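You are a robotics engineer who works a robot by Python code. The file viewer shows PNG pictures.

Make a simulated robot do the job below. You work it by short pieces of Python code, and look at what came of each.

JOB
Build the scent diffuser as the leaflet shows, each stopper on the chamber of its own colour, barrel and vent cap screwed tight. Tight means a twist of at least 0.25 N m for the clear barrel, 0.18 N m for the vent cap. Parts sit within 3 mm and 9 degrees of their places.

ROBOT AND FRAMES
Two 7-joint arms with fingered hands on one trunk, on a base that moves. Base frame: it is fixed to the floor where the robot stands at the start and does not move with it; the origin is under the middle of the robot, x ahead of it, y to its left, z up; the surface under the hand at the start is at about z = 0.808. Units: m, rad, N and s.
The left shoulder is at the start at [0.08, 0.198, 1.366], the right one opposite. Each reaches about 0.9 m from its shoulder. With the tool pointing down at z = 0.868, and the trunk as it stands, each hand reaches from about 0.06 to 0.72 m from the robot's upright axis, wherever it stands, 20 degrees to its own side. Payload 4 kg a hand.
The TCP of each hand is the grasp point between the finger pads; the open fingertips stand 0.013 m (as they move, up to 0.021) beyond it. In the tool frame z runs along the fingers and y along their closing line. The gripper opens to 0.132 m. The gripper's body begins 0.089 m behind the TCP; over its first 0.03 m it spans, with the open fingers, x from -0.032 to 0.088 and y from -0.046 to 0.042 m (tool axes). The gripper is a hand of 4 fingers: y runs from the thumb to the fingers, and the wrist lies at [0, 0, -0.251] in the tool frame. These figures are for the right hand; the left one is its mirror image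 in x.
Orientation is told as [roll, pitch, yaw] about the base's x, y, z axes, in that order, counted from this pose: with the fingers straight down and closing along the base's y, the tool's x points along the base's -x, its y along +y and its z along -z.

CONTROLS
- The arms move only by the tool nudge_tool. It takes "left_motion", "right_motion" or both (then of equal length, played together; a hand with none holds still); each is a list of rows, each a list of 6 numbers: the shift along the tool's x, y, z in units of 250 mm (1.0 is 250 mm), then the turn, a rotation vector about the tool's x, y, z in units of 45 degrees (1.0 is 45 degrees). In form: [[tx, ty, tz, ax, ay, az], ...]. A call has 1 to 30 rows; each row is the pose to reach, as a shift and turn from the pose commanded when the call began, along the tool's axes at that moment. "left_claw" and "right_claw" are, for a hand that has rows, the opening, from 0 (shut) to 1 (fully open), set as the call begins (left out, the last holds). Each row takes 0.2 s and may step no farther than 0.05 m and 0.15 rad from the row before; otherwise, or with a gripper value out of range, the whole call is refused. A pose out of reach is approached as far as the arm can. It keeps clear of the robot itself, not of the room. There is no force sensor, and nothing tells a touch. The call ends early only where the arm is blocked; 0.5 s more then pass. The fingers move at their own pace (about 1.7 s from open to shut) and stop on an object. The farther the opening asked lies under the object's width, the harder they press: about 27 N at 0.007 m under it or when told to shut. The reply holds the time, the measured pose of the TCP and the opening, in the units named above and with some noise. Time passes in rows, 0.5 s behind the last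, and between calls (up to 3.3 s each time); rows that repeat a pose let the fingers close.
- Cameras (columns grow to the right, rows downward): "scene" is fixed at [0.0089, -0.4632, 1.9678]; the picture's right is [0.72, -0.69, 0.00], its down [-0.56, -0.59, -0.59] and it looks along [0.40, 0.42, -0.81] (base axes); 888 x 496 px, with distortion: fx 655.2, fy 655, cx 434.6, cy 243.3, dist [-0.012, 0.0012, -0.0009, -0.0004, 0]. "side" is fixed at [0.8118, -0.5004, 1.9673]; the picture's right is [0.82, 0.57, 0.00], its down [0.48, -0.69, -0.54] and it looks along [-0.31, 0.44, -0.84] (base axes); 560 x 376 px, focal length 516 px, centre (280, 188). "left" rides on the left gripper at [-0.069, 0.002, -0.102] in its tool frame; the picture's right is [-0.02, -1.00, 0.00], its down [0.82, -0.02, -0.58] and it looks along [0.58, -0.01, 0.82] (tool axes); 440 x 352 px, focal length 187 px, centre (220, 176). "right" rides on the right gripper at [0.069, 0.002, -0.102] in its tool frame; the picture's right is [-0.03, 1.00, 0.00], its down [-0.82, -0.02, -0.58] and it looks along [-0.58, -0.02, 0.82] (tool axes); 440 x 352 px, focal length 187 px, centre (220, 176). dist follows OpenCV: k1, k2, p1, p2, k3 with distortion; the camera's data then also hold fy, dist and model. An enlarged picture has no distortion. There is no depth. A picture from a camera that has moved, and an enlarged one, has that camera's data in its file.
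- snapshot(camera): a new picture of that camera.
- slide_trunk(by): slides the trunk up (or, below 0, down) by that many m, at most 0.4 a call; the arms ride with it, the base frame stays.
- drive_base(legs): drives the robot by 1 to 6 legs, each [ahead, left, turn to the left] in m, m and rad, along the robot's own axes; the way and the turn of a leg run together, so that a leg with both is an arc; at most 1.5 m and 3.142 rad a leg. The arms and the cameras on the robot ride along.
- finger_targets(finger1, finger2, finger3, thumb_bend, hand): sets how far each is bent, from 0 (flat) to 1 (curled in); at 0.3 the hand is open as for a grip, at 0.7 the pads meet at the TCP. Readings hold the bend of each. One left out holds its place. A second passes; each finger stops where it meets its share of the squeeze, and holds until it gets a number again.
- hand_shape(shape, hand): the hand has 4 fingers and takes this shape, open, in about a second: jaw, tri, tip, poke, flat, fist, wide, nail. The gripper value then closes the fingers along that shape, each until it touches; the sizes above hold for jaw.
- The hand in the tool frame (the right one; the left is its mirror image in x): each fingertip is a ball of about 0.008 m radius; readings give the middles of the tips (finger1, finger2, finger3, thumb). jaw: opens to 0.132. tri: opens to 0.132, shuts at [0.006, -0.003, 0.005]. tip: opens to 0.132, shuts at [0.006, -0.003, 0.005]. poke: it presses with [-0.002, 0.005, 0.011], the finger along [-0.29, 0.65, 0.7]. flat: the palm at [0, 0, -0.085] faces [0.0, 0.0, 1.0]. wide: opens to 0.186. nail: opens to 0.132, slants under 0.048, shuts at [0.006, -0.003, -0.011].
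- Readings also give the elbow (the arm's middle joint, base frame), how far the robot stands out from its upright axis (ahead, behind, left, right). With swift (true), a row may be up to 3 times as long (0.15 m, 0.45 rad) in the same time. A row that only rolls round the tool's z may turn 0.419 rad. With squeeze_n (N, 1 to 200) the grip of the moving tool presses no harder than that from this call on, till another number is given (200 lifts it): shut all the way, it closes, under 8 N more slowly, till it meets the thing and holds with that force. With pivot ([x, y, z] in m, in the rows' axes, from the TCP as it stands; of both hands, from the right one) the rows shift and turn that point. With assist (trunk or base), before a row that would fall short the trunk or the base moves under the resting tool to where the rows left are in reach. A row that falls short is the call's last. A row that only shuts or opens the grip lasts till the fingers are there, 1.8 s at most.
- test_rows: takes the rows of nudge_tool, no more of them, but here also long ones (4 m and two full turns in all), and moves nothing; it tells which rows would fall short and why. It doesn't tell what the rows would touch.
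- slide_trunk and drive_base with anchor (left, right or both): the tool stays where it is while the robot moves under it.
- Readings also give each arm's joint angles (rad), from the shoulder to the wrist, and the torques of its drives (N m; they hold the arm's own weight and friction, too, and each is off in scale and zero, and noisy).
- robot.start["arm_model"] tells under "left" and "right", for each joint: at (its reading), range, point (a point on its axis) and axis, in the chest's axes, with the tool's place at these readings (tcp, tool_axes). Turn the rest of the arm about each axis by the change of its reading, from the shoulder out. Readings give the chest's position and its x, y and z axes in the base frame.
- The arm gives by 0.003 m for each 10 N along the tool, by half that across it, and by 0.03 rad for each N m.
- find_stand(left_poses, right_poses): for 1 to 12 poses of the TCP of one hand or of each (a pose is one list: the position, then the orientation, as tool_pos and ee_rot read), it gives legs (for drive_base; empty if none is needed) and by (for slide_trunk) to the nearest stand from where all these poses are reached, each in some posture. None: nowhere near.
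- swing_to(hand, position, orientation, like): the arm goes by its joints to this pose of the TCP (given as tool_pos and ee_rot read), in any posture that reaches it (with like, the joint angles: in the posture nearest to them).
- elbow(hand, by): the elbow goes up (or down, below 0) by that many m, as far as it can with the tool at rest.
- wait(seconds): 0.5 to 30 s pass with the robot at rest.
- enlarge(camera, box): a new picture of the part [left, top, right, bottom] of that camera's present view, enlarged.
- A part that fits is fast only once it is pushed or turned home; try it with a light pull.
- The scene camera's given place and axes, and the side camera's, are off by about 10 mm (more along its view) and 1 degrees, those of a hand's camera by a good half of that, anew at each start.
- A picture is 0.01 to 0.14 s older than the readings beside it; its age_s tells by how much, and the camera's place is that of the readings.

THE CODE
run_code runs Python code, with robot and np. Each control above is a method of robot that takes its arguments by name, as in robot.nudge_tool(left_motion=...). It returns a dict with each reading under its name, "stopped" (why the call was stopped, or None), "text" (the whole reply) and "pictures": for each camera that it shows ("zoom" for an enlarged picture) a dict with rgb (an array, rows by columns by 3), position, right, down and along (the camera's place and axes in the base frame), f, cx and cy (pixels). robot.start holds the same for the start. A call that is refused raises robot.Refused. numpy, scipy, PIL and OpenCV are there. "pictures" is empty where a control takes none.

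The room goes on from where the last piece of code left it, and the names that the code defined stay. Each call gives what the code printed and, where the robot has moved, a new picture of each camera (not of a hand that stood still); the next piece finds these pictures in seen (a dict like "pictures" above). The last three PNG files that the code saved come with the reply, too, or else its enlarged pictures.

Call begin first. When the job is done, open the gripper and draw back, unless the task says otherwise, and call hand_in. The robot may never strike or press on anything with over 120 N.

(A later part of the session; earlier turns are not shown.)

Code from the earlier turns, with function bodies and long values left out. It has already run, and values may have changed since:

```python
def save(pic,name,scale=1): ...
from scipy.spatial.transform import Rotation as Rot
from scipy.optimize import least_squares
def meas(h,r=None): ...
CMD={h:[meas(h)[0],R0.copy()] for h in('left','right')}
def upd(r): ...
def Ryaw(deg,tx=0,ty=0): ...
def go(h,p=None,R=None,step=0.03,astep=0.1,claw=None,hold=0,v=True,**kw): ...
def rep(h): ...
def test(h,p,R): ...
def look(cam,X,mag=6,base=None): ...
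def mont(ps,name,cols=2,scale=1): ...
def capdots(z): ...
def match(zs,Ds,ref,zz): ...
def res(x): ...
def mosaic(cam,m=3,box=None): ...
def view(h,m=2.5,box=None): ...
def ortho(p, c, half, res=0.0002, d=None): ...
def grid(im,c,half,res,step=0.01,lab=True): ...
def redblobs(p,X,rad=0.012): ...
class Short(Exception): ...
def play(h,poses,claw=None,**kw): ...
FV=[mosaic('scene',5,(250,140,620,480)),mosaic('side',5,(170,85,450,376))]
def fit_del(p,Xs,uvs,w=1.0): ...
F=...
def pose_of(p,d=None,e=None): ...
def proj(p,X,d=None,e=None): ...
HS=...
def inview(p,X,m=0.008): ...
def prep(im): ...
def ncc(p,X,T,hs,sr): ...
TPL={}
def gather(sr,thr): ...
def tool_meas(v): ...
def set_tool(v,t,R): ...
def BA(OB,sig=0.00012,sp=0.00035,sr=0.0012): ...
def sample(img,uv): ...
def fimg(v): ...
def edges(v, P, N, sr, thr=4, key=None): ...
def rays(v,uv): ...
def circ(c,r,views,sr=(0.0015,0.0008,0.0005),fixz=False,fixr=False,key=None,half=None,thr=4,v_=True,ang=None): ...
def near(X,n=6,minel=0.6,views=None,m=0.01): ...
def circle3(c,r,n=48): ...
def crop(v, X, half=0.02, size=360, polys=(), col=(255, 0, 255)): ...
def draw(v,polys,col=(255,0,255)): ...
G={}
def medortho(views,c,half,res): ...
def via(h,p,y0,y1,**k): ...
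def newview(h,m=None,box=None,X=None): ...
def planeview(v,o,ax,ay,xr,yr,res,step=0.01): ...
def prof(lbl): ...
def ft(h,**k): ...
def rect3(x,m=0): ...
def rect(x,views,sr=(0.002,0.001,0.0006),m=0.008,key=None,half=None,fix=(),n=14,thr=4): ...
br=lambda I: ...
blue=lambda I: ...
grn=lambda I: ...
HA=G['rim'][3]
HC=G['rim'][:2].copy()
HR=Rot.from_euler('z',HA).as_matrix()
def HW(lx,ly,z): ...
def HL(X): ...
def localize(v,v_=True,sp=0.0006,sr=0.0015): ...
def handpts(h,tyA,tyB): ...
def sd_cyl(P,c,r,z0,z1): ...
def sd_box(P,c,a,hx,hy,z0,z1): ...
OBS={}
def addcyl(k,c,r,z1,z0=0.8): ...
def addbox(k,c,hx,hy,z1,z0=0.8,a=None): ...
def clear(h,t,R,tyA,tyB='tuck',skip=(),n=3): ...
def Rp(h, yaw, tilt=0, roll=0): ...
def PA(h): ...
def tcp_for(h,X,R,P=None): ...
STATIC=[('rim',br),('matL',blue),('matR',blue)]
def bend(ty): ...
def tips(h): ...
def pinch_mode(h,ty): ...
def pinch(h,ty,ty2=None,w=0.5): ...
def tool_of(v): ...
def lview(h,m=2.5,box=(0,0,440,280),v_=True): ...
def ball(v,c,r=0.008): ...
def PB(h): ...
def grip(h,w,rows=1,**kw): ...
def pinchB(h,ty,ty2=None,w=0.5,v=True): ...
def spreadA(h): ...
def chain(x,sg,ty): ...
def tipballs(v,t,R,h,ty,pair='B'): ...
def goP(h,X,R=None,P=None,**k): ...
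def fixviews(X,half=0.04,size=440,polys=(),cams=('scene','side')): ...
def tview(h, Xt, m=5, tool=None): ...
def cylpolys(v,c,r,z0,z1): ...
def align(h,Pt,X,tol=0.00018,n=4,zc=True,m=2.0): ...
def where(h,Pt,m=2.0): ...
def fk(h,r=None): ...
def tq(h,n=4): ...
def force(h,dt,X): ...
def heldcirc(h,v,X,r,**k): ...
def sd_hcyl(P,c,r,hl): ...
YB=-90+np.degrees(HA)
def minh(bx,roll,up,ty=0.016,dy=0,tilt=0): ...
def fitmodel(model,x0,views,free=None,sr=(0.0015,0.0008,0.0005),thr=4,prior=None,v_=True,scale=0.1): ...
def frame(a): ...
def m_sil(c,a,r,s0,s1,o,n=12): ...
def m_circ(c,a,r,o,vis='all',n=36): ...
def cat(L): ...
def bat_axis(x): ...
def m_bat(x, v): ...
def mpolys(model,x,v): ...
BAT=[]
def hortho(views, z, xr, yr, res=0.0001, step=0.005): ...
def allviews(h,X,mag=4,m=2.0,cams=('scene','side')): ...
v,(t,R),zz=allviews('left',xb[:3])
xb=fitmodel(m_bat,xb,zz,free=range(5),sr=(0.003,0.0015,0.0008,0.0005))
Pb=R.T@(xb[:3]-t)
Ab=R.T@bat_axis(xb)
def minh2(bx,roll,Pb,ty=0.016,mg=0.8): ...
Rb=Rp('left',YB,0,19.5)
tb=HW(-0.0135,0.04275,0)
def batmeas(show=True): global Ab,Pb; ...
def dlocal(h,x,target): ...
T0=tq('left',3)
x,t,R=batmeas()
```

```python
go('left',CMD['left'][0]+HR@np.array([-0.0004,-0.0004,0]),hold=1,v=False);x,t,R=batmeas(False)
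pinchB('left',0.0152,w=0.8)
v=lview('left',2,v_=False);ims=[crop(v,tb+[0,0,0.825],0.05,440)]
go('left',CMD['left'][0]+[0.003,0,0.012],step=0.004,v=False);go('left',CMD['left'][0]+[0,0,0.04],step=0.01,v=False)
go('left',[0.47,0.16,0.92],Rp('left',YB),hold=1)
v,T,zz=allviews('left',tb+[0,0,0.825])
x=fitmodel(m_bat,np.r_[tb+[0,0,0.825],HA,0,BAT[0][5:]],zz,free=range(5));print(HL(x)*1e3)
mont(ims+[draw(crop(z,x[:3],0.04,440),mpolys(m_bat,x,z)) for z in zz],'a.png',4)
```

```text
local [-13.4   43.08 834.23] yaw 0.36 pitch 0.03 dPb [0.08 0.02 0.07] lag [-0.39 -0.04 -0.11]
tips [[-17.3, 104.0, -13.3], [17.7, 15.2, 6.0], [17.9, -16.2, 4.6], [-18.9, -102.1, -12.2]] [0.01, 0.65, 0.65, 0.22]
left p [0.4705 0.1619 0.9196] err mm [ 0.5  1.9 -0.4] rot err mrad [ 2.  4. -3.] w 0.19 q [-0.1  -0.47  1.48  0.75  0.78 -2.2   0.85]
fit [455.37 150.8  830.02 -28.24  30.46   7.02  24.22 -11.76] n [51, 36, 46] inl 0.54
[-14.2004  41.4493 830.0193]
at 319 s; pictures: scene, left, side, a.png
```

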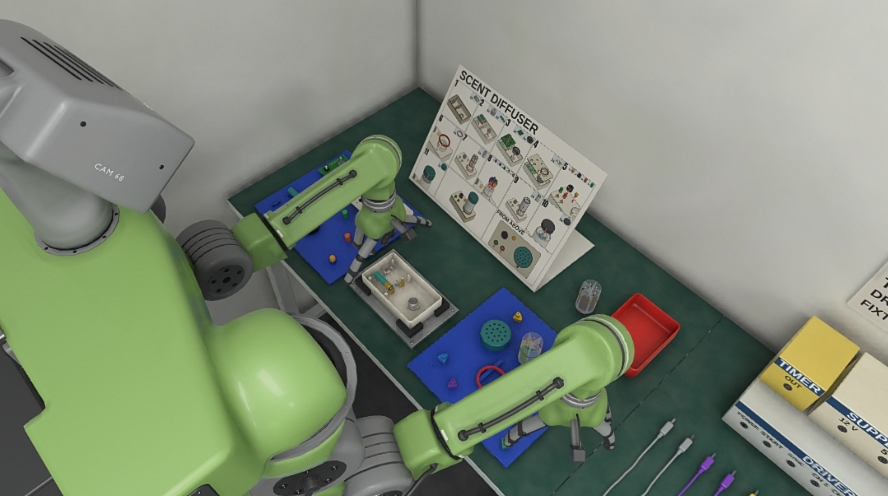

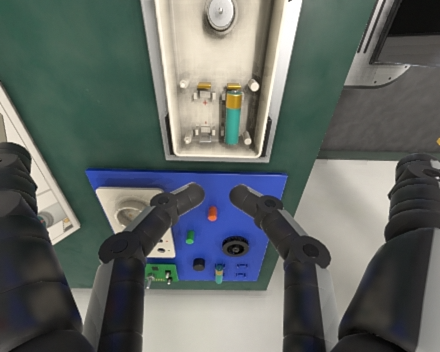

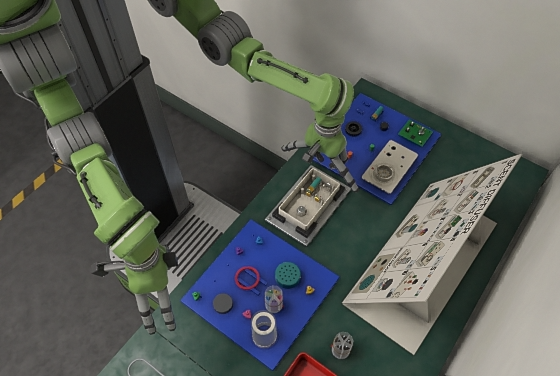

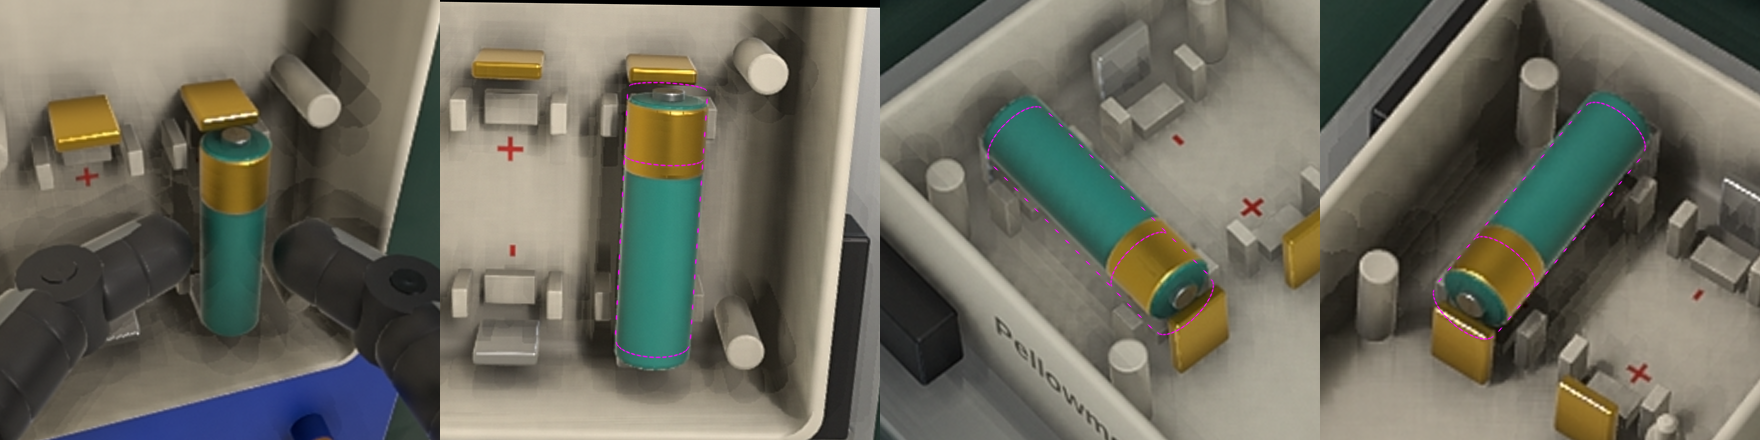

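```python
x=fitmodel(m_bat,np.r_[HW(-0.0138,0.043,0.832),HA,0,BAT[0][5:]],zz,free=range(5),sr=(0.0025,0.0012,0.0008,0.0005));print(HL(x)*1e3)
mont([draw(crop(z,x[:3],0.035,560),mpolys(m_bat,x,z)) for z in zz],'a.png',3)
```

```text
fit [455.69 152.79 831.45 -11.09   7.97   7.02  24.22 -11.76] n [76, 74, 71] inl 0.49
[-13.9155  43.4437 831.4455]
at 319 s; pictures: a.png
```

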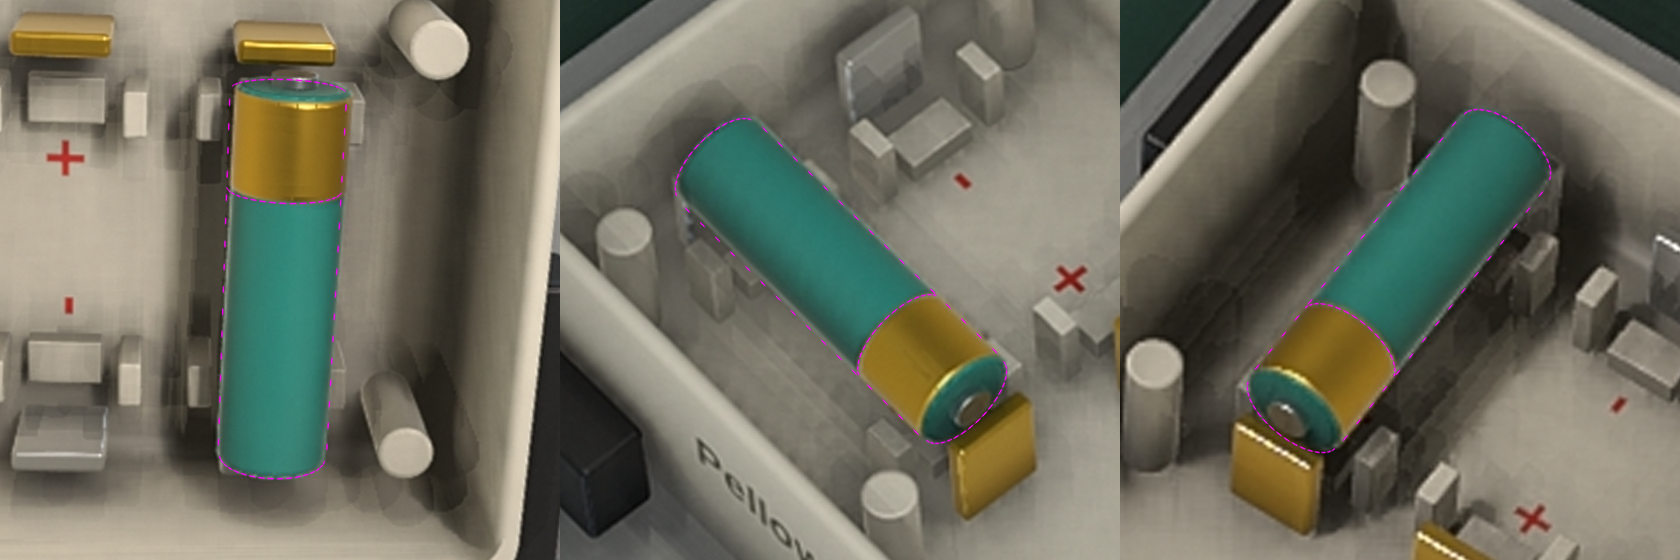

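```python
upd(robot.hand_shape(shape='poke',hand='left'));upd(robot.wait(seconds=1.0));print(tips('left'))
def PK(h): return np.array([0.0,0.004,0.0138])
def press(h,Pt,zstart_gap,fmax,dz=0.0015,maxd=0.025,zmin=None,T0=None,comp=True):
    # go down in steps until the force estimate reaches fmax; keeps the point over the same spot
    if T0 is None: T0=tq(h,3)
    X0=meas(h)[0]+meas(h)[1]@Pt;c0=CMD[h][0].copy();log=[]
    for i in range(int(maxd/dz)):
        go(h,CMD[h][0]+[0,0,-dz],step=0.001,hold=1,v=False)
        X=meas(h)[0]+meas(h)[1]@Pt;Fz=force(h,tq(h,2)-T0,X);Xk=fk(h)[0]
        log.append((CMD[h][0][2],X[2],*Fz));print('  cmd z %.1f  z %.1f  fk %s F %s'%((CMD[h][0]+CMD[h][1]@Pt)[2]*1e3,X[2]*1e3,np.round((Xk+meas(h)[1]@Pt)*1e3,1),np.round(Fz,1)))
        if -Fz[2]>fmax: break
        if zmin and X[2]<zmin: print('below zmin');break
    return c0
R=Rp('left',-180+np.degrees(HA));Xc=x[:3]+[0,0,0.007]
goP('left',Xc+[0,0,0.04],R,PK('left'));goP('left',Xc+[0,0,0.004],R,PK('left'),step=0.008,hold=1)
v,t,R=align('left',PK('left'),Xc+[0,0,0.003],tol=0.0004,n=2)
mont([crop(v,Xc,0.04,440,[ball(v,t+R@np.array([0,0.004,0.0058]))])]+fixviews(Xc),'a.png',3)
```

```text
[[-0.0181  0.0113 -0.0331]
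 [ 0.0181  0.0109 -0.0329]
 [ 0.0175 -0.012  -0.0323]
 [ 0.0002 -0.0002  0.0059]]
left p [0.4552 0.1577 0.8927] err mm [-0.6  0.9  0.5] rot err mrad [2. 2. 0.] w 0.0 q [-0.11 -0.45  1.23  1.    0.8  -2.24 -0.68]
left p [0.4552 0.1574 0.856 ] err mm [-0.6  0.6 -0.2] rot err mrad [1. 2. 3.] w 0.0 q [-0.11 -0.41  1.13  0.99  0.73 -2.12 -0.75]
 align [ 0.51 -0.17 -1.24] rot [0.9 2.2 0.7]
 align [-0.19 -0.03  0.57] rot [1.4 2.8 1.8]
at 335 s; pictures: scene, left, side, a.png
```

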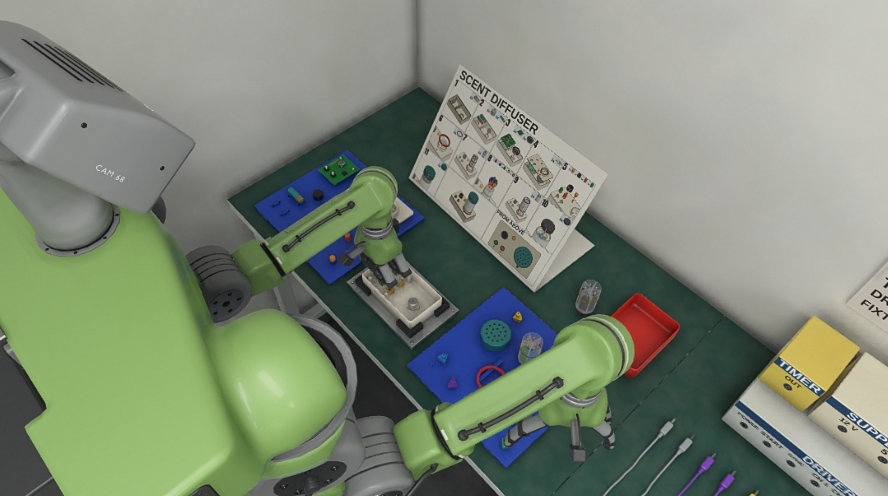

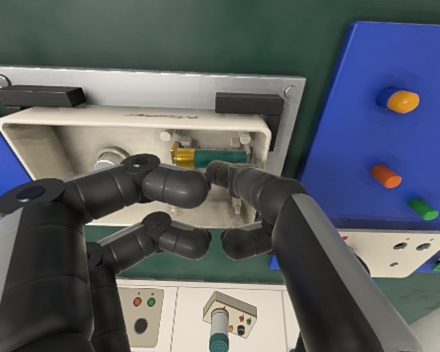

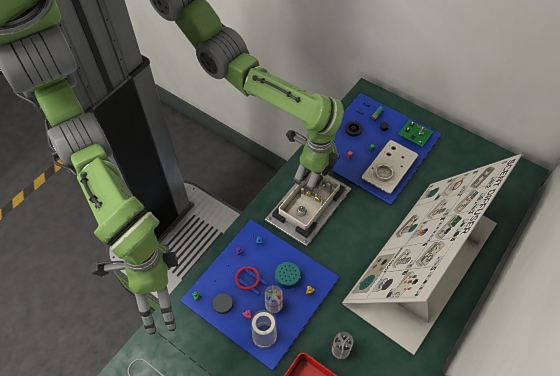

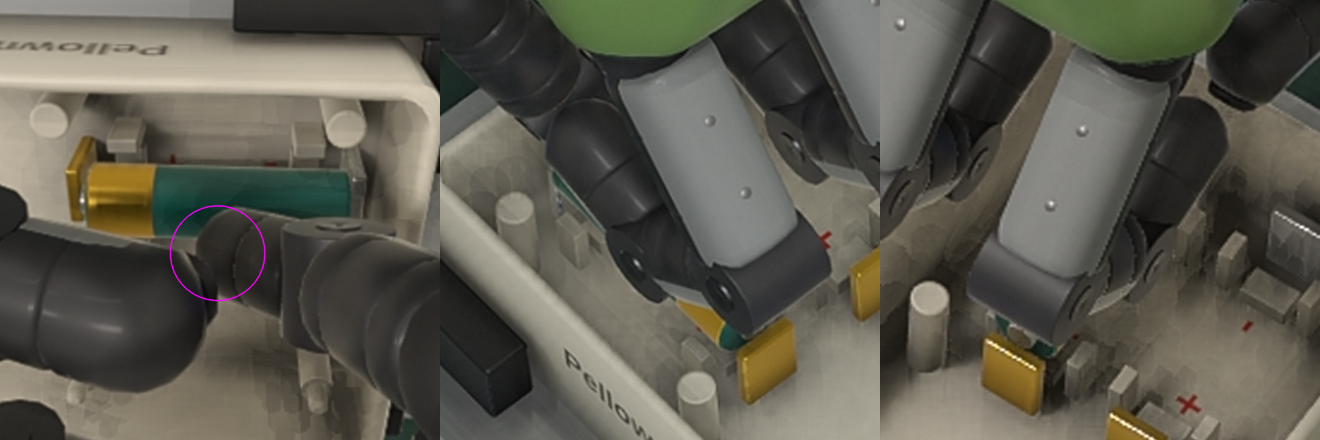

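```python
def PK(h): return np.array([0.0,0.0 if h=='left' else 0.003,0.0138])
go('left',CMD['left'][0]+[0,-0.0035,0],v=False)
c0=press('left',PK('left'),0,14,maxd=0.018,zmin=0.828)
print(tips('left'))
v=lview('left',2,v_=False);ims=[crop(v,Xc,0.04,440)]
go('left',c0+[0,0,0.06],step=0.008,hold=1)
v,T,zz=allviews('left',tb+[0,0,0.825])
x=fitmodel(m_bat,np.r_[tb+[0,0,0.8255],HA,0,BAT[0][5:]],zz,free=range(5),sr=(0.0025,0.0012,0.0008,0.0005));print(HL(x)*1e3)
mont(ims+[draw(crop(z,x[:3],0.04,440),mpolys(m_bat,x,z)) for z in zz],'a.png',4)
```

```text
cmd z 839.8  z 839.0  fk [455.4 151.9 840.7] F [ 1.   0.  -1.1]
  cmd z 838.3  z 838.7  fk [455.7 152.  839.6] F [ 0.7  0.  -1.7]
  cmd z 836.8  z 837.6  fk [455.1 153.2 838.7] F [ 2.3  0.  -4.6]
  cmd z 835.3  z 837.7  fk [455.7 153.9 838.6] F [ 2.7 -0.  -6.5]
  cmd z 833.8  z 835.0  fk [455.7 153.8 837.4] F [ 1.7  0.1 -5.2]
  cmd z 832.3  z 834.7  fk [455.1 153.2 836.4] F [ 1.1 -0.4 -6.2]
  cmd z 830.8  z 833.6  fk [456.  153.  835.2] F [ 2.3 -0.4 -7.7]
  cmd z 829.3  z 832.2  fk [455.2 153.8 833.3] F [ 2.8 -0.3 -8.5]
  cmd z 827.8  z 832.5  fk [453.7 153.  832.3] F [  4.1  -0.7 -12.5]
  cmd z 826.3  z 832.3  fk [454.3 152.7 832.9] F [  4.3  -0.8 -14.6]
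[[-0.0181  0.0113 -0.0331]
 [ 0.0181  0.0109 -0.0329]
 [ 0.0175 -0.012  -0.0323]
 [-0.0004  0.0015  0.0048]]
left p [0.4569 0.153  0.9142] err mm [ 0.7 -0.1 -0.9] rot err mrad [ 2. -1.  1.] w 0.0 q [-0.12 -0.46  1.3   1.    0.85 -2.33 -0.61]
fit [456.98 152.34 825.91 -11.28  -0.73   7.02  24.22 -11.76] n [74, 69, 68] inl 0.46
[-12.6228  43.0223 825.9073]
at 354 s; pictures: scene, left, side, a.png
```

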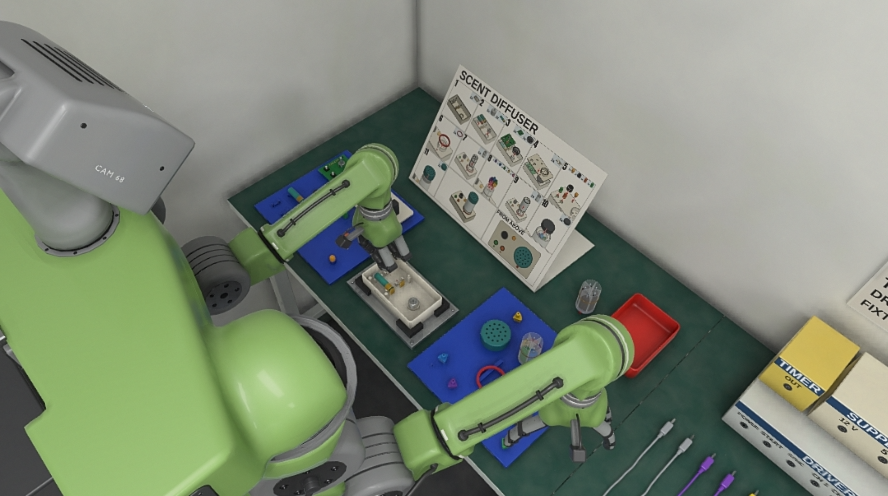

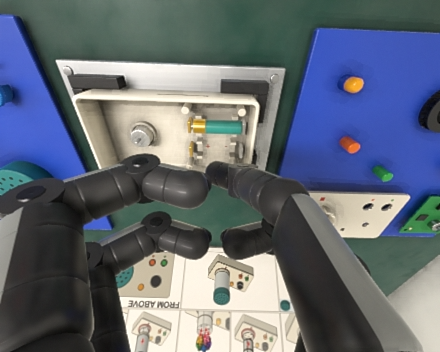

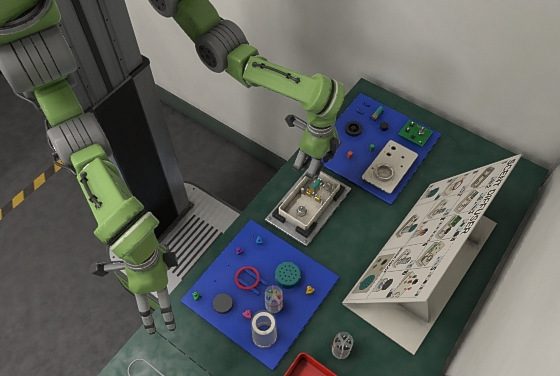

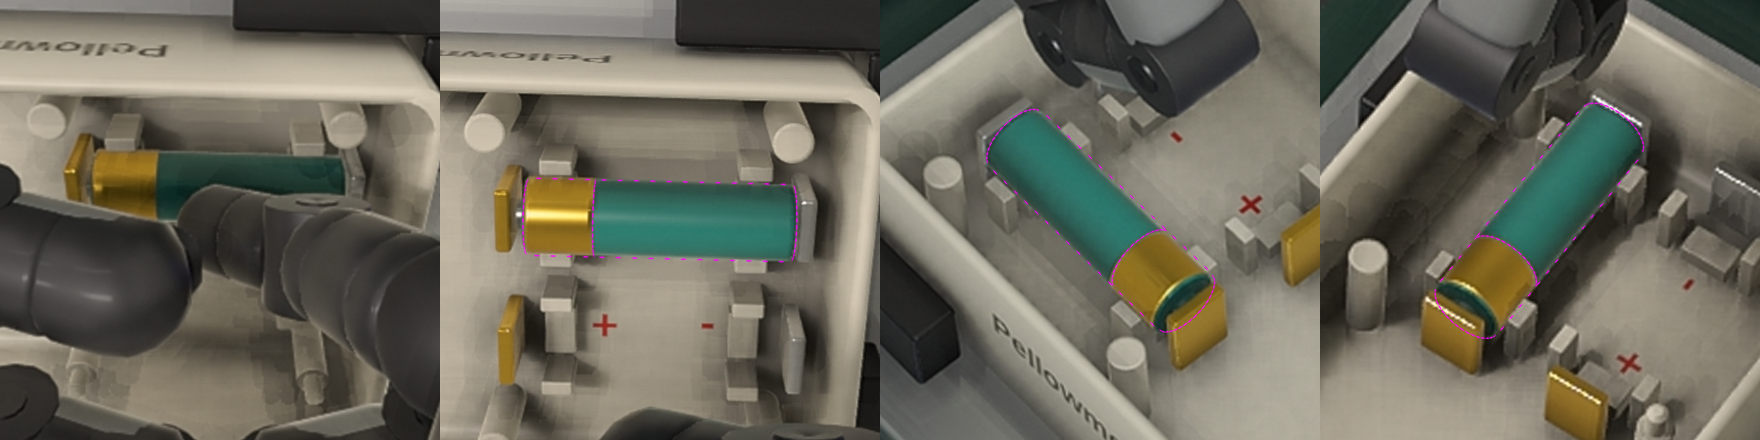

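```python
OBS['inbat1']=lambda P:sd_hcyl(P,HW(-0.0132,0.0425,0.8258),0.007,0.025)
upd(robot.hand_shape(shape='jaw',hand='left'))
go('left',[0.46,0.30,0.93],Ryaw(-130));go('left',[0.467,0.45,0.90],Ryaw(-90))
RIM0=G['rim'].copy();base=rect(RIM0,FV,key=br,half='far',fix=(2,4,5),n=30)
def hviews(): return [look('scene',HW(0,0,0.83),4),look('side',HW(0,0,0.83),4)]
x=rect(RIM0,hviews(),key=br,half='far',fix=(2,4,5),n=30);print((x-base)*1e3)
grip('left',0.025);spreadA('left');pinchB('left',0.0195)
R=Rp('left',YB);Xp=BAT[1][:3]+[0,0,0.0032];print(clear('left',Xp-R@PB('left'),R,'wide',0.0195,skip=['bat2']))
goP('left',Xp+[0,0,0.04],R);goP('left',Xp+[0,0,0.018],step=0.01,hold=1)
v,t,R=align('left',PB('left'),Xp+[0,0,0.018],tol=0.0004,n=2)
go('left',CMD['left'][0]+[0,0,-0.018],step=0.005,hold=1)
v,t,R=align('left',PB('left'),Xp,tol=0.0004,n=2)
mont([crop(v,Xp,0.04,400,tipballs(v,t,R,'left',0.0195)+mpolys(m_bat,BAT[1],v))]+fixviews(Xp,size=400),'b.png',3)
```

```text
left p [0.4602 0.3    0.9298] err mm [ 0.2  0.  -0.2] rot err mrad [2. 2. 1.] w 0.1316 q [ 0.27 -0.43  1.39  0.87  0.85 -2.32 -0.11]
left p [0.4682 0.4512 0.9009] err mm [1.2 1.2 0.9] rot err mrad [-1. -2. -5.] w 0.1316 q [ 0.58 -0.08  1.18  0.61  0.73 -2.12  0.14]
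rect [468.71 108.73 846.1  -18.64  43.99  78.04] deg -1.07 n 120 inl 0.82
rect [469.21 109.11 846.1  -18.31  43.99  78.04] deg -1.05 n 119 inl 0.71
[0.4963 0.3864 0.     0.3273 0.     0.    ]
tips [[-18.3, 17.3, 3.9], [17.4, 17.2, 3.2], [19.0, -16.5, 3.1], [-18.1, -19.2, 4.3]] w 0.0237
tips [[-17.7, 103.3, -11.7], [18.2, 18.4, 4.7], [18.4, -20.1, 5.4], [-19.7, -97.5, -9.6]] [0.0, 0.63, 0.63, 0.31]
[(5.8, 'matL'), (13.1, 'knob'), (26.8, 'lid')]
left p [0.4662 0.4567 0.8684] err mm [-0.2 -0.3  0.6] rot err mrad [-0. -1.  4.] w 0.186 q [ 0.59 -0.04  1.08  0.6   0.67 -2.01  0.06]
left p [0.4659 0.458  0.847 ] err mm [-0.5  1.   1.2] rot err mrad [-0.  0.  4.] w 0.186 q [ 0.59 -0.01  1.01  0.6   0.63 -1.94  0.02]
 align [ 0.37 -0.1  -0.72] rot [-0.6  0.4  4.1]
left p [0.4672 0.4575 0.8285] err mm [0.8 0.5 0.7] rot err mrad [-0.  0.  4.] w 0.186 q [ 0.59  0.01  0.96  0.59  0.6  -1.88 -0.  ]
 align [ 0.32 -0.19 -0.33] rot [-0.2  0.8  3. ]
at 370 s; pictures: scene, left, side, b.png
```

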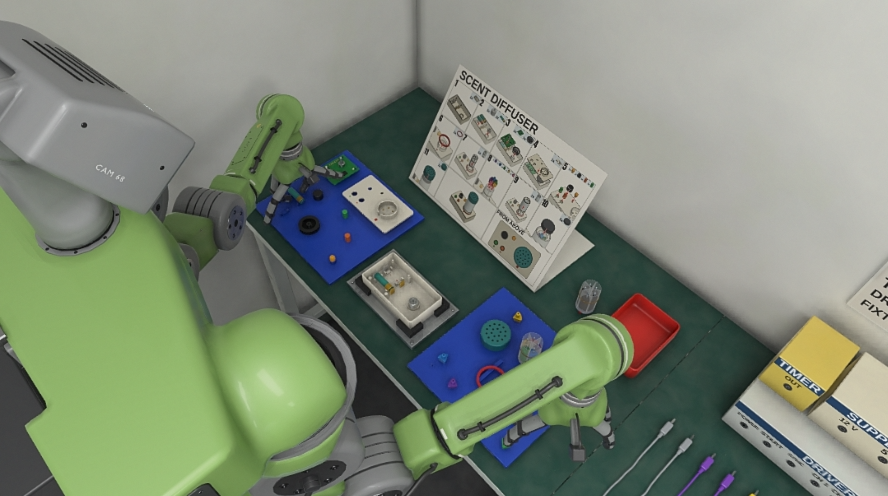

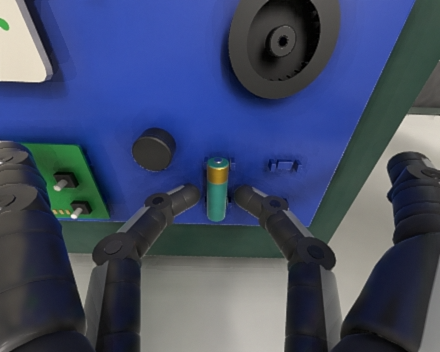

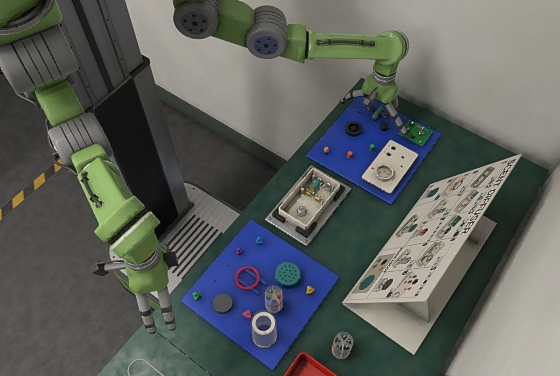

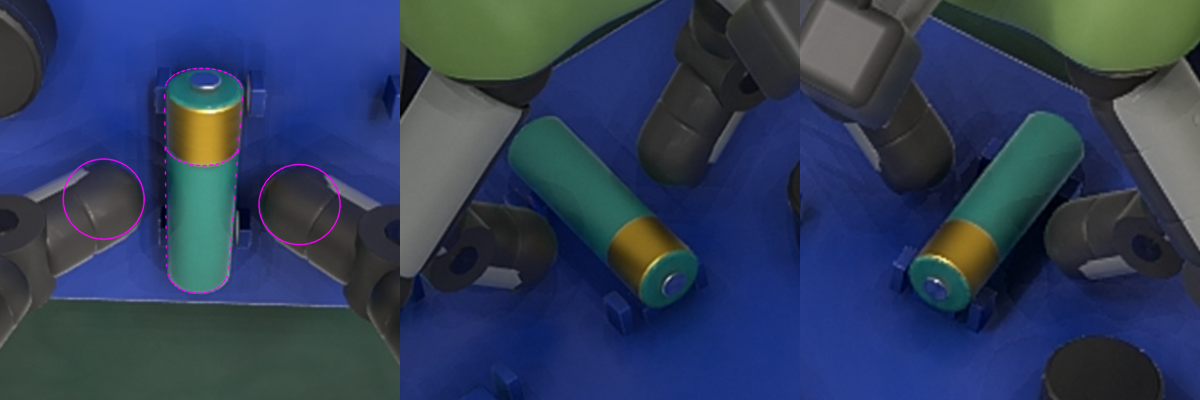

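```python
def set_housing(x):
    global HC,HA,HR,YB
    G['rim']=RIM0+(x-base);HC=G['rim'][:2].copy();HA=G['rim'][3];HR=Rot.from_euler('z',HA).as_matrix();YB=-90+np.degrees(HA)
    for n_,(lx,ly,hx,hy) in {'wall+x':(0.0425,0,0.0015,0.078),'wall-x':(-0.0425,0,0.0015,0.078),'wall+y':(0,0.0765,0.044,0.0015),'wall-y':(0,-0.0765,0.044,0.0015)}.items():addbox(n_,HW(lx,ly,0),hx,hy,0.8467)
    print('housing',np.round(G['rim'][:2]*1e3,2),np.round(np.degrees(HA),2))
set_housing(x)
OBS['inbat1']=lambda P:sd_hcyl(P,HW(-0.0135,0.0425,0.8258),0.007,0.025)
pinchB('left',0.0118,w=1.0)
go('left',CMD['left'][0]+[0,0,0.03],step=0.006,hold=1);del OBS['bat2']
xb=BAT[1].copy();xb[2]+=0.03
v,(t,R),zz=allviews('left',xb[:3])
xb=fitmodel(m_bat,xb,zz,free=range(5),sr=(0.003,0.0015,0.0008,0.0005))
Pb=R.T@(xb[:3]-t);Ab=R.T@bat_axis(xb);print(Pb,Ab)
for r in (-11,-12,-13,-14,-15): print(r,minh2(0.0135,r,Pb,0.0157,0.5))
Rb=Rp('left',YB,0,-12.5);tb=HW(0.0135,0.04275,0)
go('left',CMD['left'][0]+[0,0,0.05])
goP('left',tb+[0,0,0.90],Rp('left',YB),Pb)
print(test('left',tb+[0,0,0.835]-Rb@Pb,Rb)[:100])
goP('left',tb+[0,0,0.885],Rb,Pb)
goP('left',tb+[0,0,0.852],Rb,Pb,step=0.008,hold=1)
x,t,R=batmeas()
```

```text
housing [469.29 109.48] -1.05
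tips [[-17.7, 103.3, -11.7], [17.9, 12.0, 4.1], [18.5, -13.2, 5.8], [-19.4, -103.4, -13.4]] [0.0, 0.68, 0.66, 0.27]
left p [0.4674 0.4565 0.86  ] err mm [ 1.  -0.5  2.2] rot err mrad [-0. -1.  6.] w 0.1905 q [ 0.59 -0.03  1.05  0.6   0.65 -1.98  0.04]
fit [466.91 475.52 849.19 -14.61   3.57   7.05  24.2  -11.74] n [70, 74, 76] inl 0.58
[ 0.0187 -0.0001  0.0103] [ 1.      0.0006 -0.0037]
-11 (np.float64(11.5), [(0.8, 'wall+x'), (1.4, 'inbat1')])
-12 (np.float64(11.0), [(0.7, 'inbat1'), (1.0, 'wall+x')])
-13 (np.float64(11.5), [(0.8, 'inbat1'), (1.7, 'wall+x')])
-14 (np.float64(12.0), [(0.9, 'inbat1'), (2.5, 'wall+x')])
-15 (np.float64(12.5), [(1.0, 'inbat1'), (3.1, 'wall+x')])
left p [0.4664 0.4574 0.909 ] err mm [-0.   0.4  1.2] rot err mrad [-0. -1.  6.] w 0.1905 q [ 0.59 -0.07  1.2   0.58  0.74 -2.13  0.13]
left p [0.4839 0.1338 0.9099] err mm [ 0.6  0.5 -0.4] rot err mrad [0. 1. 5.] w 0.1905 q [-0.16 -0.39  1.46  0.66  0.74 -2.14  0.88]
every row is in reach
left fingertips at the last pose, as now bent (base frame): [[0.579, 0.114, 0.
left p [0.4819 0.1337 0.8943] err mm [ 0.8  0.4 -0.7] rot err mrad [ 7.  1. -2.] w 0.1905 q [-0.18 -0.63  1.41  0.96  0.54 -1.84  0.74]
left p [0.4809 0.1322 0.8621] err mm [-0.2 -1.1  0.1] rot err mrad [ 5.  0. -1.] w 0.1905 q [-0.18 -0.6   1.33  0.93  0.5  -1.74  0.7 ]
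local [ 13.06  43.21 850.43] yaw -0.27 pitch 0.69 dPb [-0.63  0.38 -0.51] lag [-0.79  1.02 -2.34]
at 381 s; pictures: scene, left, side, a.png
```

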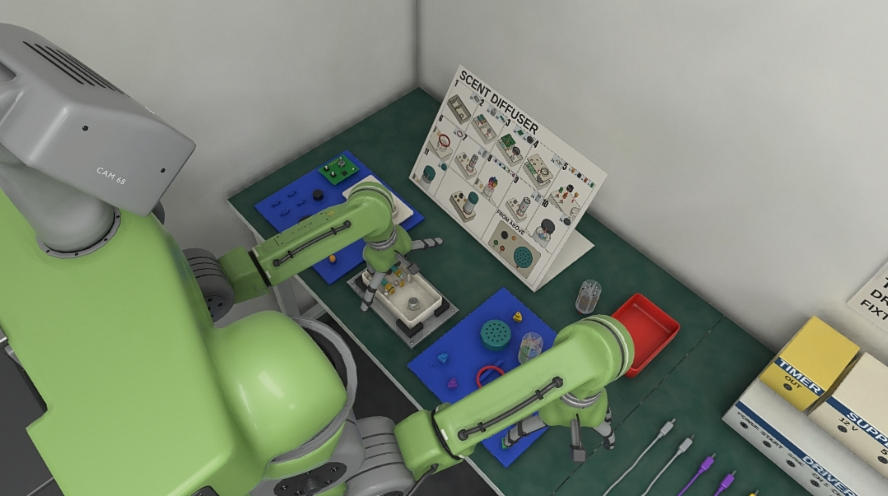

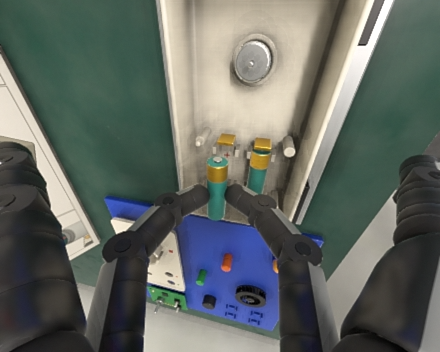

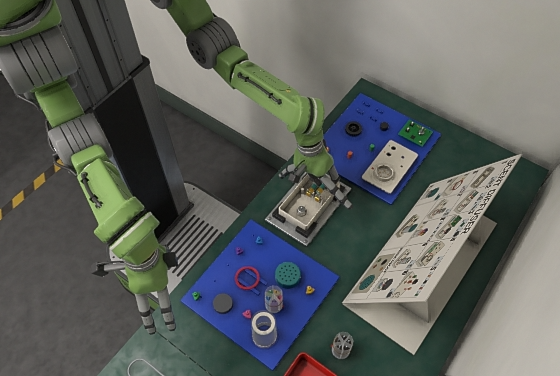

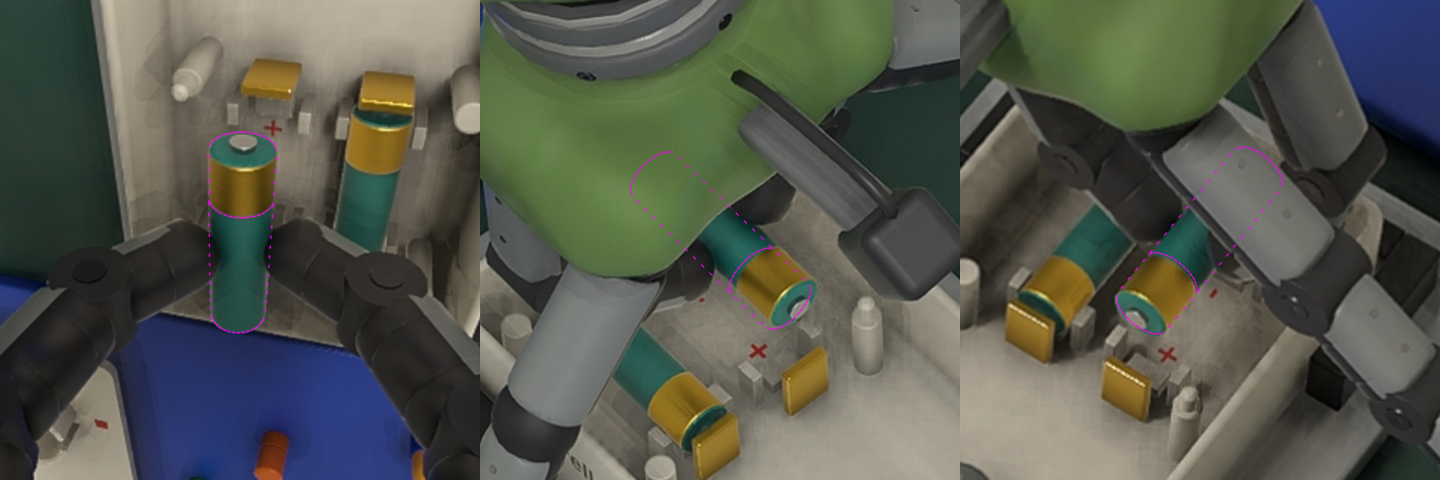

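```python
v=lview('left',2.5)
def hpolys(): return [rect3(G['rim']),rect3(G['matL']),rect3(G['matR'])]+[circle3(HW(-0.031,ly,0.8347),0.0035) for ly in(0.013,0.065)]+[circle3(HW(0,-0.036,0.8205),0.0134)]+[HW(bx,ly,0.8151)[None] for bx in(-0.0135,0.0135) for ly in(0.032,0.052)]
save(draw(v,hpolys()),'a.png')
print(meas('left')[0]-CMD['left'][0],tool_meas(v)[0]-CMD['left'][0],fk('left')[0]-CMD['left'][0])
zf=[look(c,x[:3]) for c in('scene','side')]
x2=fitmodel(m_bat,x,zf,free=range(3),sr=(0.002,0.001,0.0005));print(HL(x2)*1e3)
mont([draw(crop(z,x[:3],0.04,440),mpolys(m_bat,x2,z)+hpolys()) for z in zf],'b.png',2)
```

```text
loc [-1.78 -7.08 -0.76  1.28 -0.03  2.62] n 70 med 0.078
tool by vision - cmd [-0.8   1.03 -2.34] [ 8.3 -5.1 -4.2]
[-0.0002 -0.0011  0.0001] [-0.0008 -0.0006 -0.0003] [-0.0023 -0.0002  0.0002]
fit [483.84 150.22 853.11 -23.18  12.11   7.02  24.22 -11.76] n [48, 56] inl 0.49
[ 13.7986  41.0058 853.1132]
at 381 s; pictures: a.png, b.png
```

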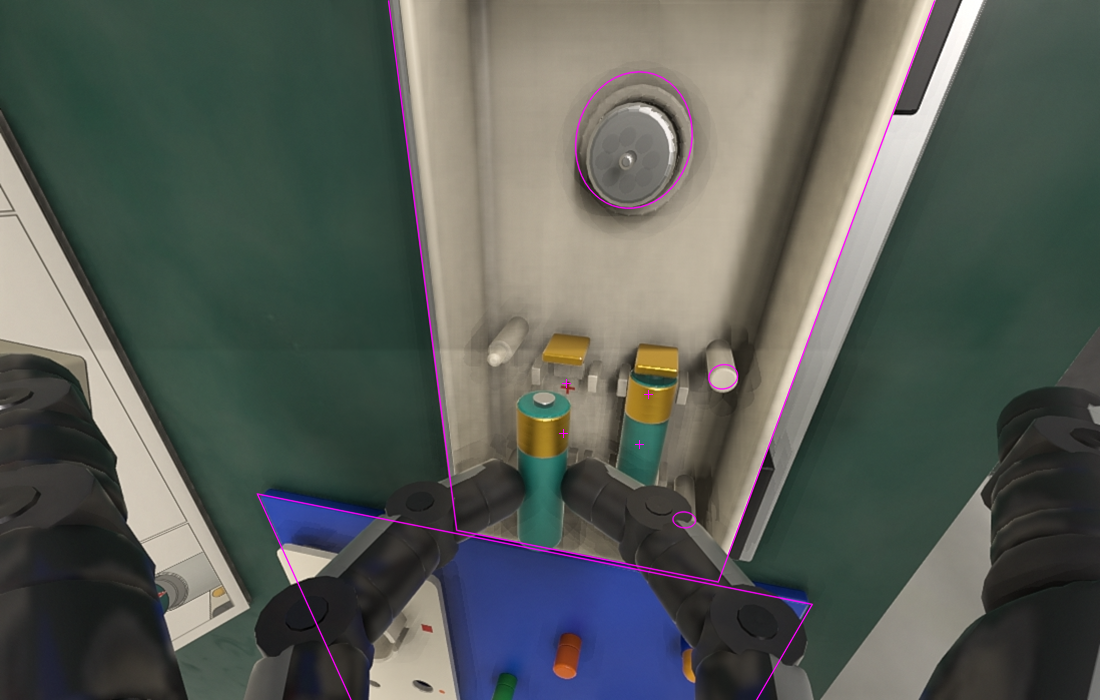

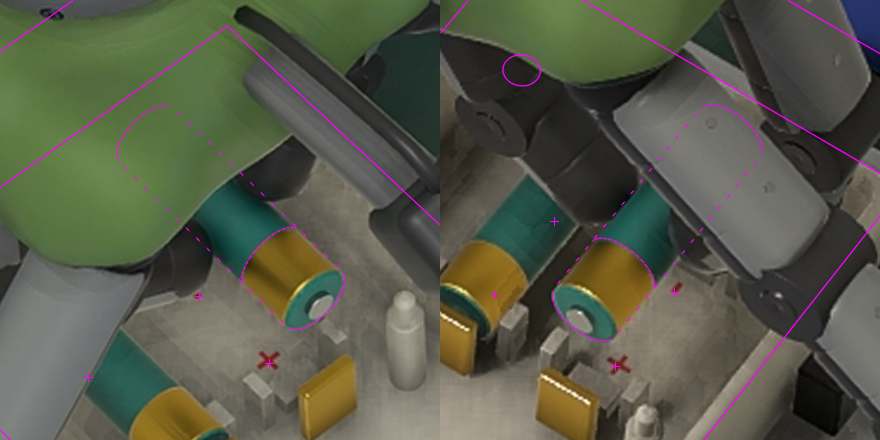

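```python
HCIRC=[((-0.031,0.013,0.8347),0.0035),((-0.031,0.065,0.8347),0.0035),((0,-0.036,0.8205),0.0134)]   # housing-local circles
R00=Rot.from_euler('z',RIM0[3]).as_matrix()
HPTS={k:np.r_[(R00.T@(F[k]-np.r_[RIM0[:2],0]))[:2],F[k][2]] for k in('p2','m2')}
WPTS=['sq','od','gd','h4','chip','imp','blue','yel','grn','pur','pink','dot0','dot3','dot10','dot15'];WCIRC={}
def localize(v,v_=True,sp=0.0005,sr=0.0012):
    v['e']=np.zeros(6);o,_=pose_of(v);PT=[]
    pts=[(k,HW(*p)) for k,p in HPTS.items()]+[(k,F[k]) for k in WPTS]
    for k,X in pts:
        d=X-o
        if inview(v,X,0.008) and -d[2]/np.linalg.norm(d)>0.55 and np.linalg.norm(d)<0.33:
            Y,c=ncc(v,X,TPL[k],HS.get(k,0.0056),0.002)
            if c>0.85: PT.append((X,proj(v,Y)))
    for s_ in (0.0014,0.0008,0.0006):
        Q=[];o,_=pose_of(v)
        for k,key in STATIC:
            x=G[k];c,s=np.cos(x[3]),np.sin(x[3]);ax=np.array([[c,s,0],[-s,c,0]])
            for a,sg in[(0,1),(0,-1),(1,1),(1,-1)]:
                N=sg*ax[a];n=30;t=np.linspace(-1,1,n)*(x[5-a]-0.009);P=x[:3]+N*x[4+a]+t[:,None]*ax[1-a]
                if (P[0]-o)@N<0.004:continue
                uv,ok=edges(v,P,np.tile(N,(n,1)),s_,6,key);ok&=np.linalg.norm(P-o,axis=1)<0.35
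                if ok.sum()<3: continue
                Q+=[(u,p,np.cross([0,0,1],N),1/max(ok.sum(),8)) for u,p,g in zip(uv,P,ok) if g]
        for c,r in [(HW(*c),r) for c,r in HCIRC]+list(WCIRC.values()):
            if not inview(v,c,r) or np.linalg.norm(c-o)>0.25: continue
            P,N,T,m=m_circ(np.array(c),np.array([0,0,1.]),r,o,'all',24)[0];uv,ok=edges(v,P,N,s_,5)
            if ok.sum()<10: continue
            Q+=[(u,p,t,2/24) for u,p,t,g in zip(uv,P,T,ok) if g]
        if len(Q)<8: print('localize: too few');return v
        UV,P,T,W=[np.array([q[i] for q in Q]) for i in range(4)]
        def rr(e):
            v['e']=e;o,d=rays(v,UV);nn=np.cross(d,T);nn/=np.linalg.norm(nn,axis=1)[:,None];r=((P-o)*nn).sum(1)
            if PT:
                X=np.array([p[0] for p in PT]);r=np.r_[r,((proj(v,X)-np.array([p[1] for p in PT]))*np.linalg.norm(X-o,axis=1)[:,None]/v['f']).ravel()]
            return r
        W=np.r_[W,np.ones(2*len(PT))];e=v['e'].copy();w=1/(1+(rr(e)/(s_*0.6))**2)
        for it in range(4):
            e=least_squares(lambda e:np.r_[np.sqrt(W*w)*rr(e)/0.00012,e[:3]/sr,e[3:]/sp],e,x_scale=1e-3).x;r=rr(e);w=1/(1+(r/max(0.0002,s_*0.25))**2)
        v['e']=e
    if v_:print('loc',np.round(e*1e3,2),'n',len(Q),len(PT),'med',np.round(np.median(np.abs(r))*1e3,3))
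    return v
for k in('knob','gb','ob'):WCIRC[k]=(G[k][:3],G[k][3])
v=lview('left',2.5)
x,t,R=batmeas();print(Pb)
x,t,R=batmeas();print(Pb)
```

```text
loc [ 0.68 -0.11 -0.07 -0.73 -0.3   0.04] n 118 0 med 0.083
tool by vision - cmd [ 0.02 -0.89 -0.34] [ 5.   1.  -1.4]
local [ 13.89  41.26 852.36] yaw -0.12 pitch 0.36 dPb [ 0.03  0.02 -0.01] lag [ 0.07 -0.94 -0.32]
[0.0181 0.0003 0.0098]
local [ 13.83  41.31 852.34] yaw -0.11 pitch 0.33 dPb [ 0.06 -0.04 -0.  ] lag [ 0.05 -0.94 -0.34]
[0.0182 0.0003 0.0098]
at 381 s; pictures: a.png
```

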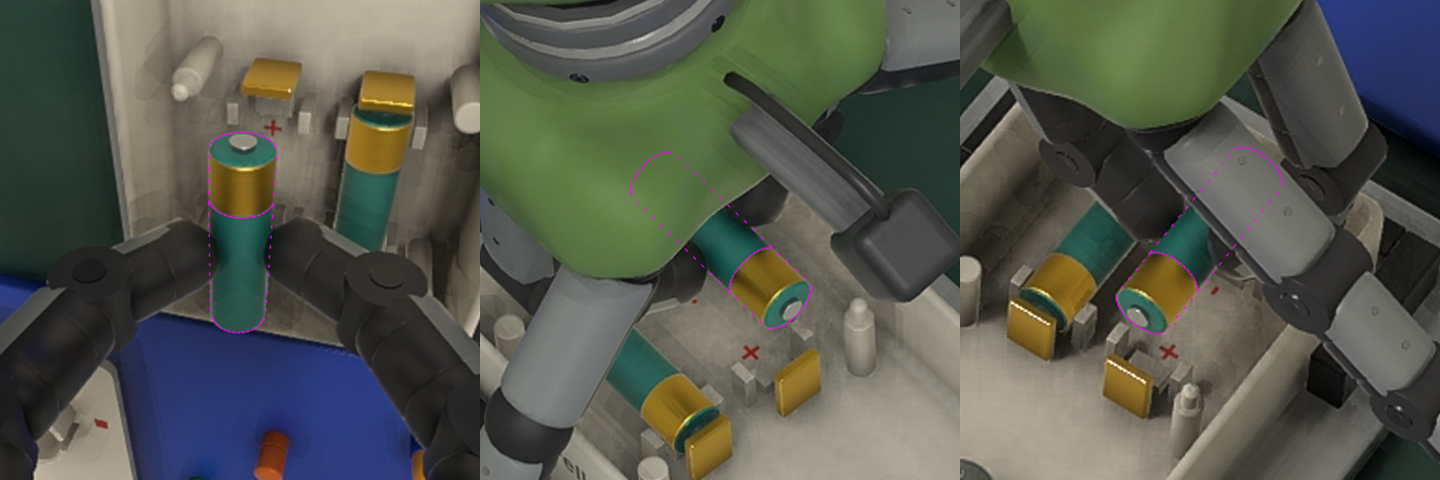

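```python
dlocal('left',x,tb+[0,0,0.843]);x,t,R=batmeas(False)
T0=tq('left',3)
dlocal('left',x,tb+[0,0,0.840]);x,t,R=batmeas(False);print(force('left',tq('left',3)-T0,x))
dlocal('left',x,tb+[0,0,0.8368]);x,t,R=batmeas();print(force('left',tq('left',3)-T0,x),clear('left',t,R,'wide',0.0155))
```

```text
local [ 13.59  43.62 842.12] yaw -0.07 pitch 0.7 dPb [0.12 0.02 0.19] lag [ 0.09 -0.21 -1.07]
local [ 13.05  43.27 840.62] yaw -0.24 pitch 0.75 dPb [ 0.17 -0.05  0.11] lag [-0.35  0.14 -0.36]
[ 0.572   0.0082 -0.4447]
local [ 13.9   42.66 836.54] yaw -0.24 pitch 0.78 dPb [0.   0.01 0.03] lag [ 0.07  0.04 -0.6 ]
[ 0.6798  0.0766 -0.538 ] [(1.0, 'inbat1'), (1.3, 'wall+x'), (8.6, 'wall-x')]
at 387 s; pictures: scene, left, side, a.png
```

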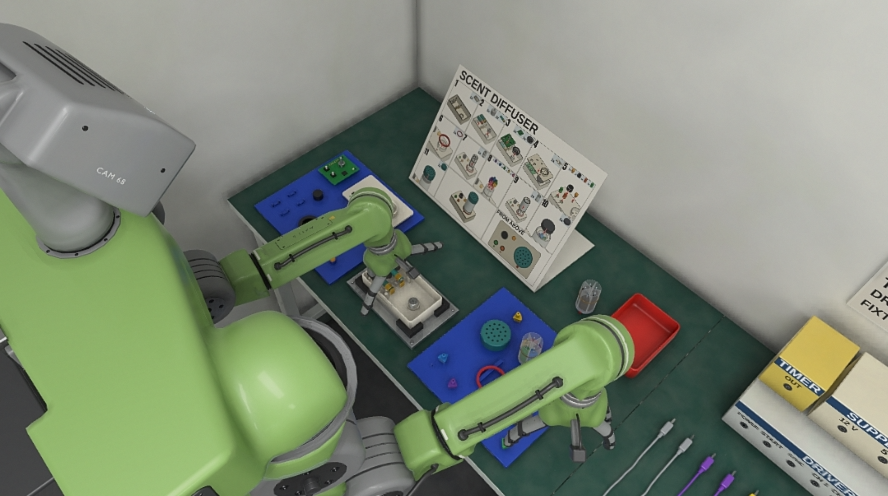

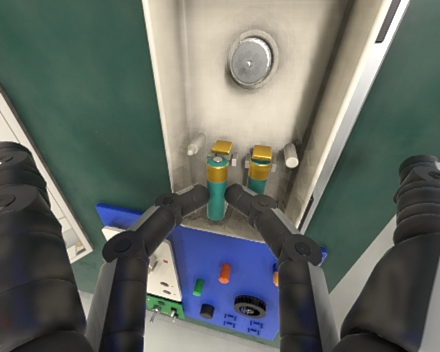

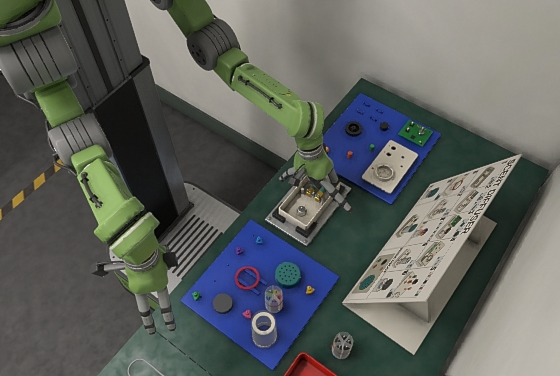

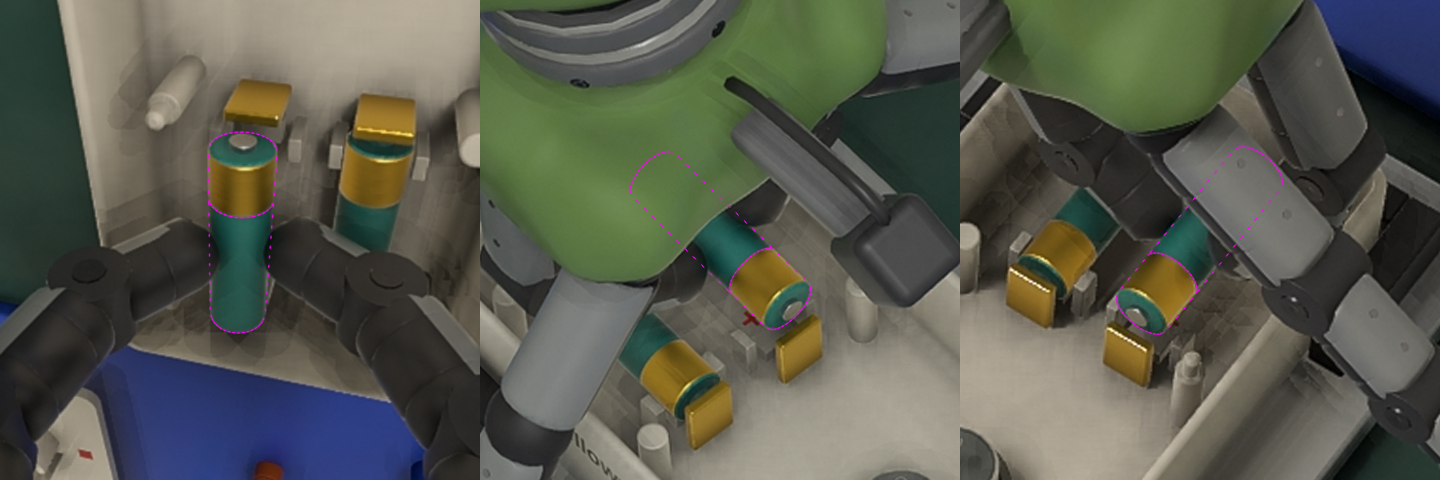

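```python
go('left',CMD['left'][0]+HR@np.array([-0.0003,0,-0.0008]),hold=1,v=False)
pinchB('left',0.0148,w=0.8)
go('left',CMD['left'][0]+[-0.002,0,0.012],step=0.004,v=False);go('left',CMD['left'][0]+[0,0,0.04],step=0.01,v=False)
go('left',[0.47,0.16,0.92],Rp('left',YB),hold=1)
v,T,zz=allviews('left',tb+[0,0,0.828])
x=fitmodel(m_bat,np.r_[tb+[0,0,0.8315],HA,0,BAT[0][5:]],zz,free=range(5),sr=(0.0025,0.0012,0.0008,0.0005));print(HL(x)*1e3)
x1=fitmodel(m_bat,np.r_[HW(-0.0135,0.04275,0.8258),HA,0,BAT[0][5:]],zz,free=range(5));print(HL(x1)*1e3)
mont([draw(crop(z,HW(0,0.042,0.828),0.045,480),mpolys(m_bat,x,z)+mpolys(m_bat,x1,z)) for z in zz],'a.png',3)
```

```text
tips [[-17.7, 103.3, -11.7], [17.5, 16.1, 4.7], [17.6, -16.1, 4.5], [-19.1, -101.9, -13.9]] [0.0, 0.65, 0.65, 0.27]
left p [0.4697 0.1589 0.9202] err mm [-0.3 -1.1  0.2] rot err mrad [ 5. -1. -5.] w 0.19 q [-0.1  -0.48  1.48  0.77  0.78 -2.22  0.86]
fit [484.26 152.04 831.95 -67.47 -43.99   7.02  24.22 -11.76] n [78, 65, 76] inl 0.54
[ 14.1813  42.83   831.9499]
fit [456.88 152.53 825.67 -24.38  -2.3    7.02  24.22 -11.76] n [75, 65, 70] inl 0.52
[-13.1984  42.8206 825.6713]
at 394 s; pictures: scene, left, side, a.png
```

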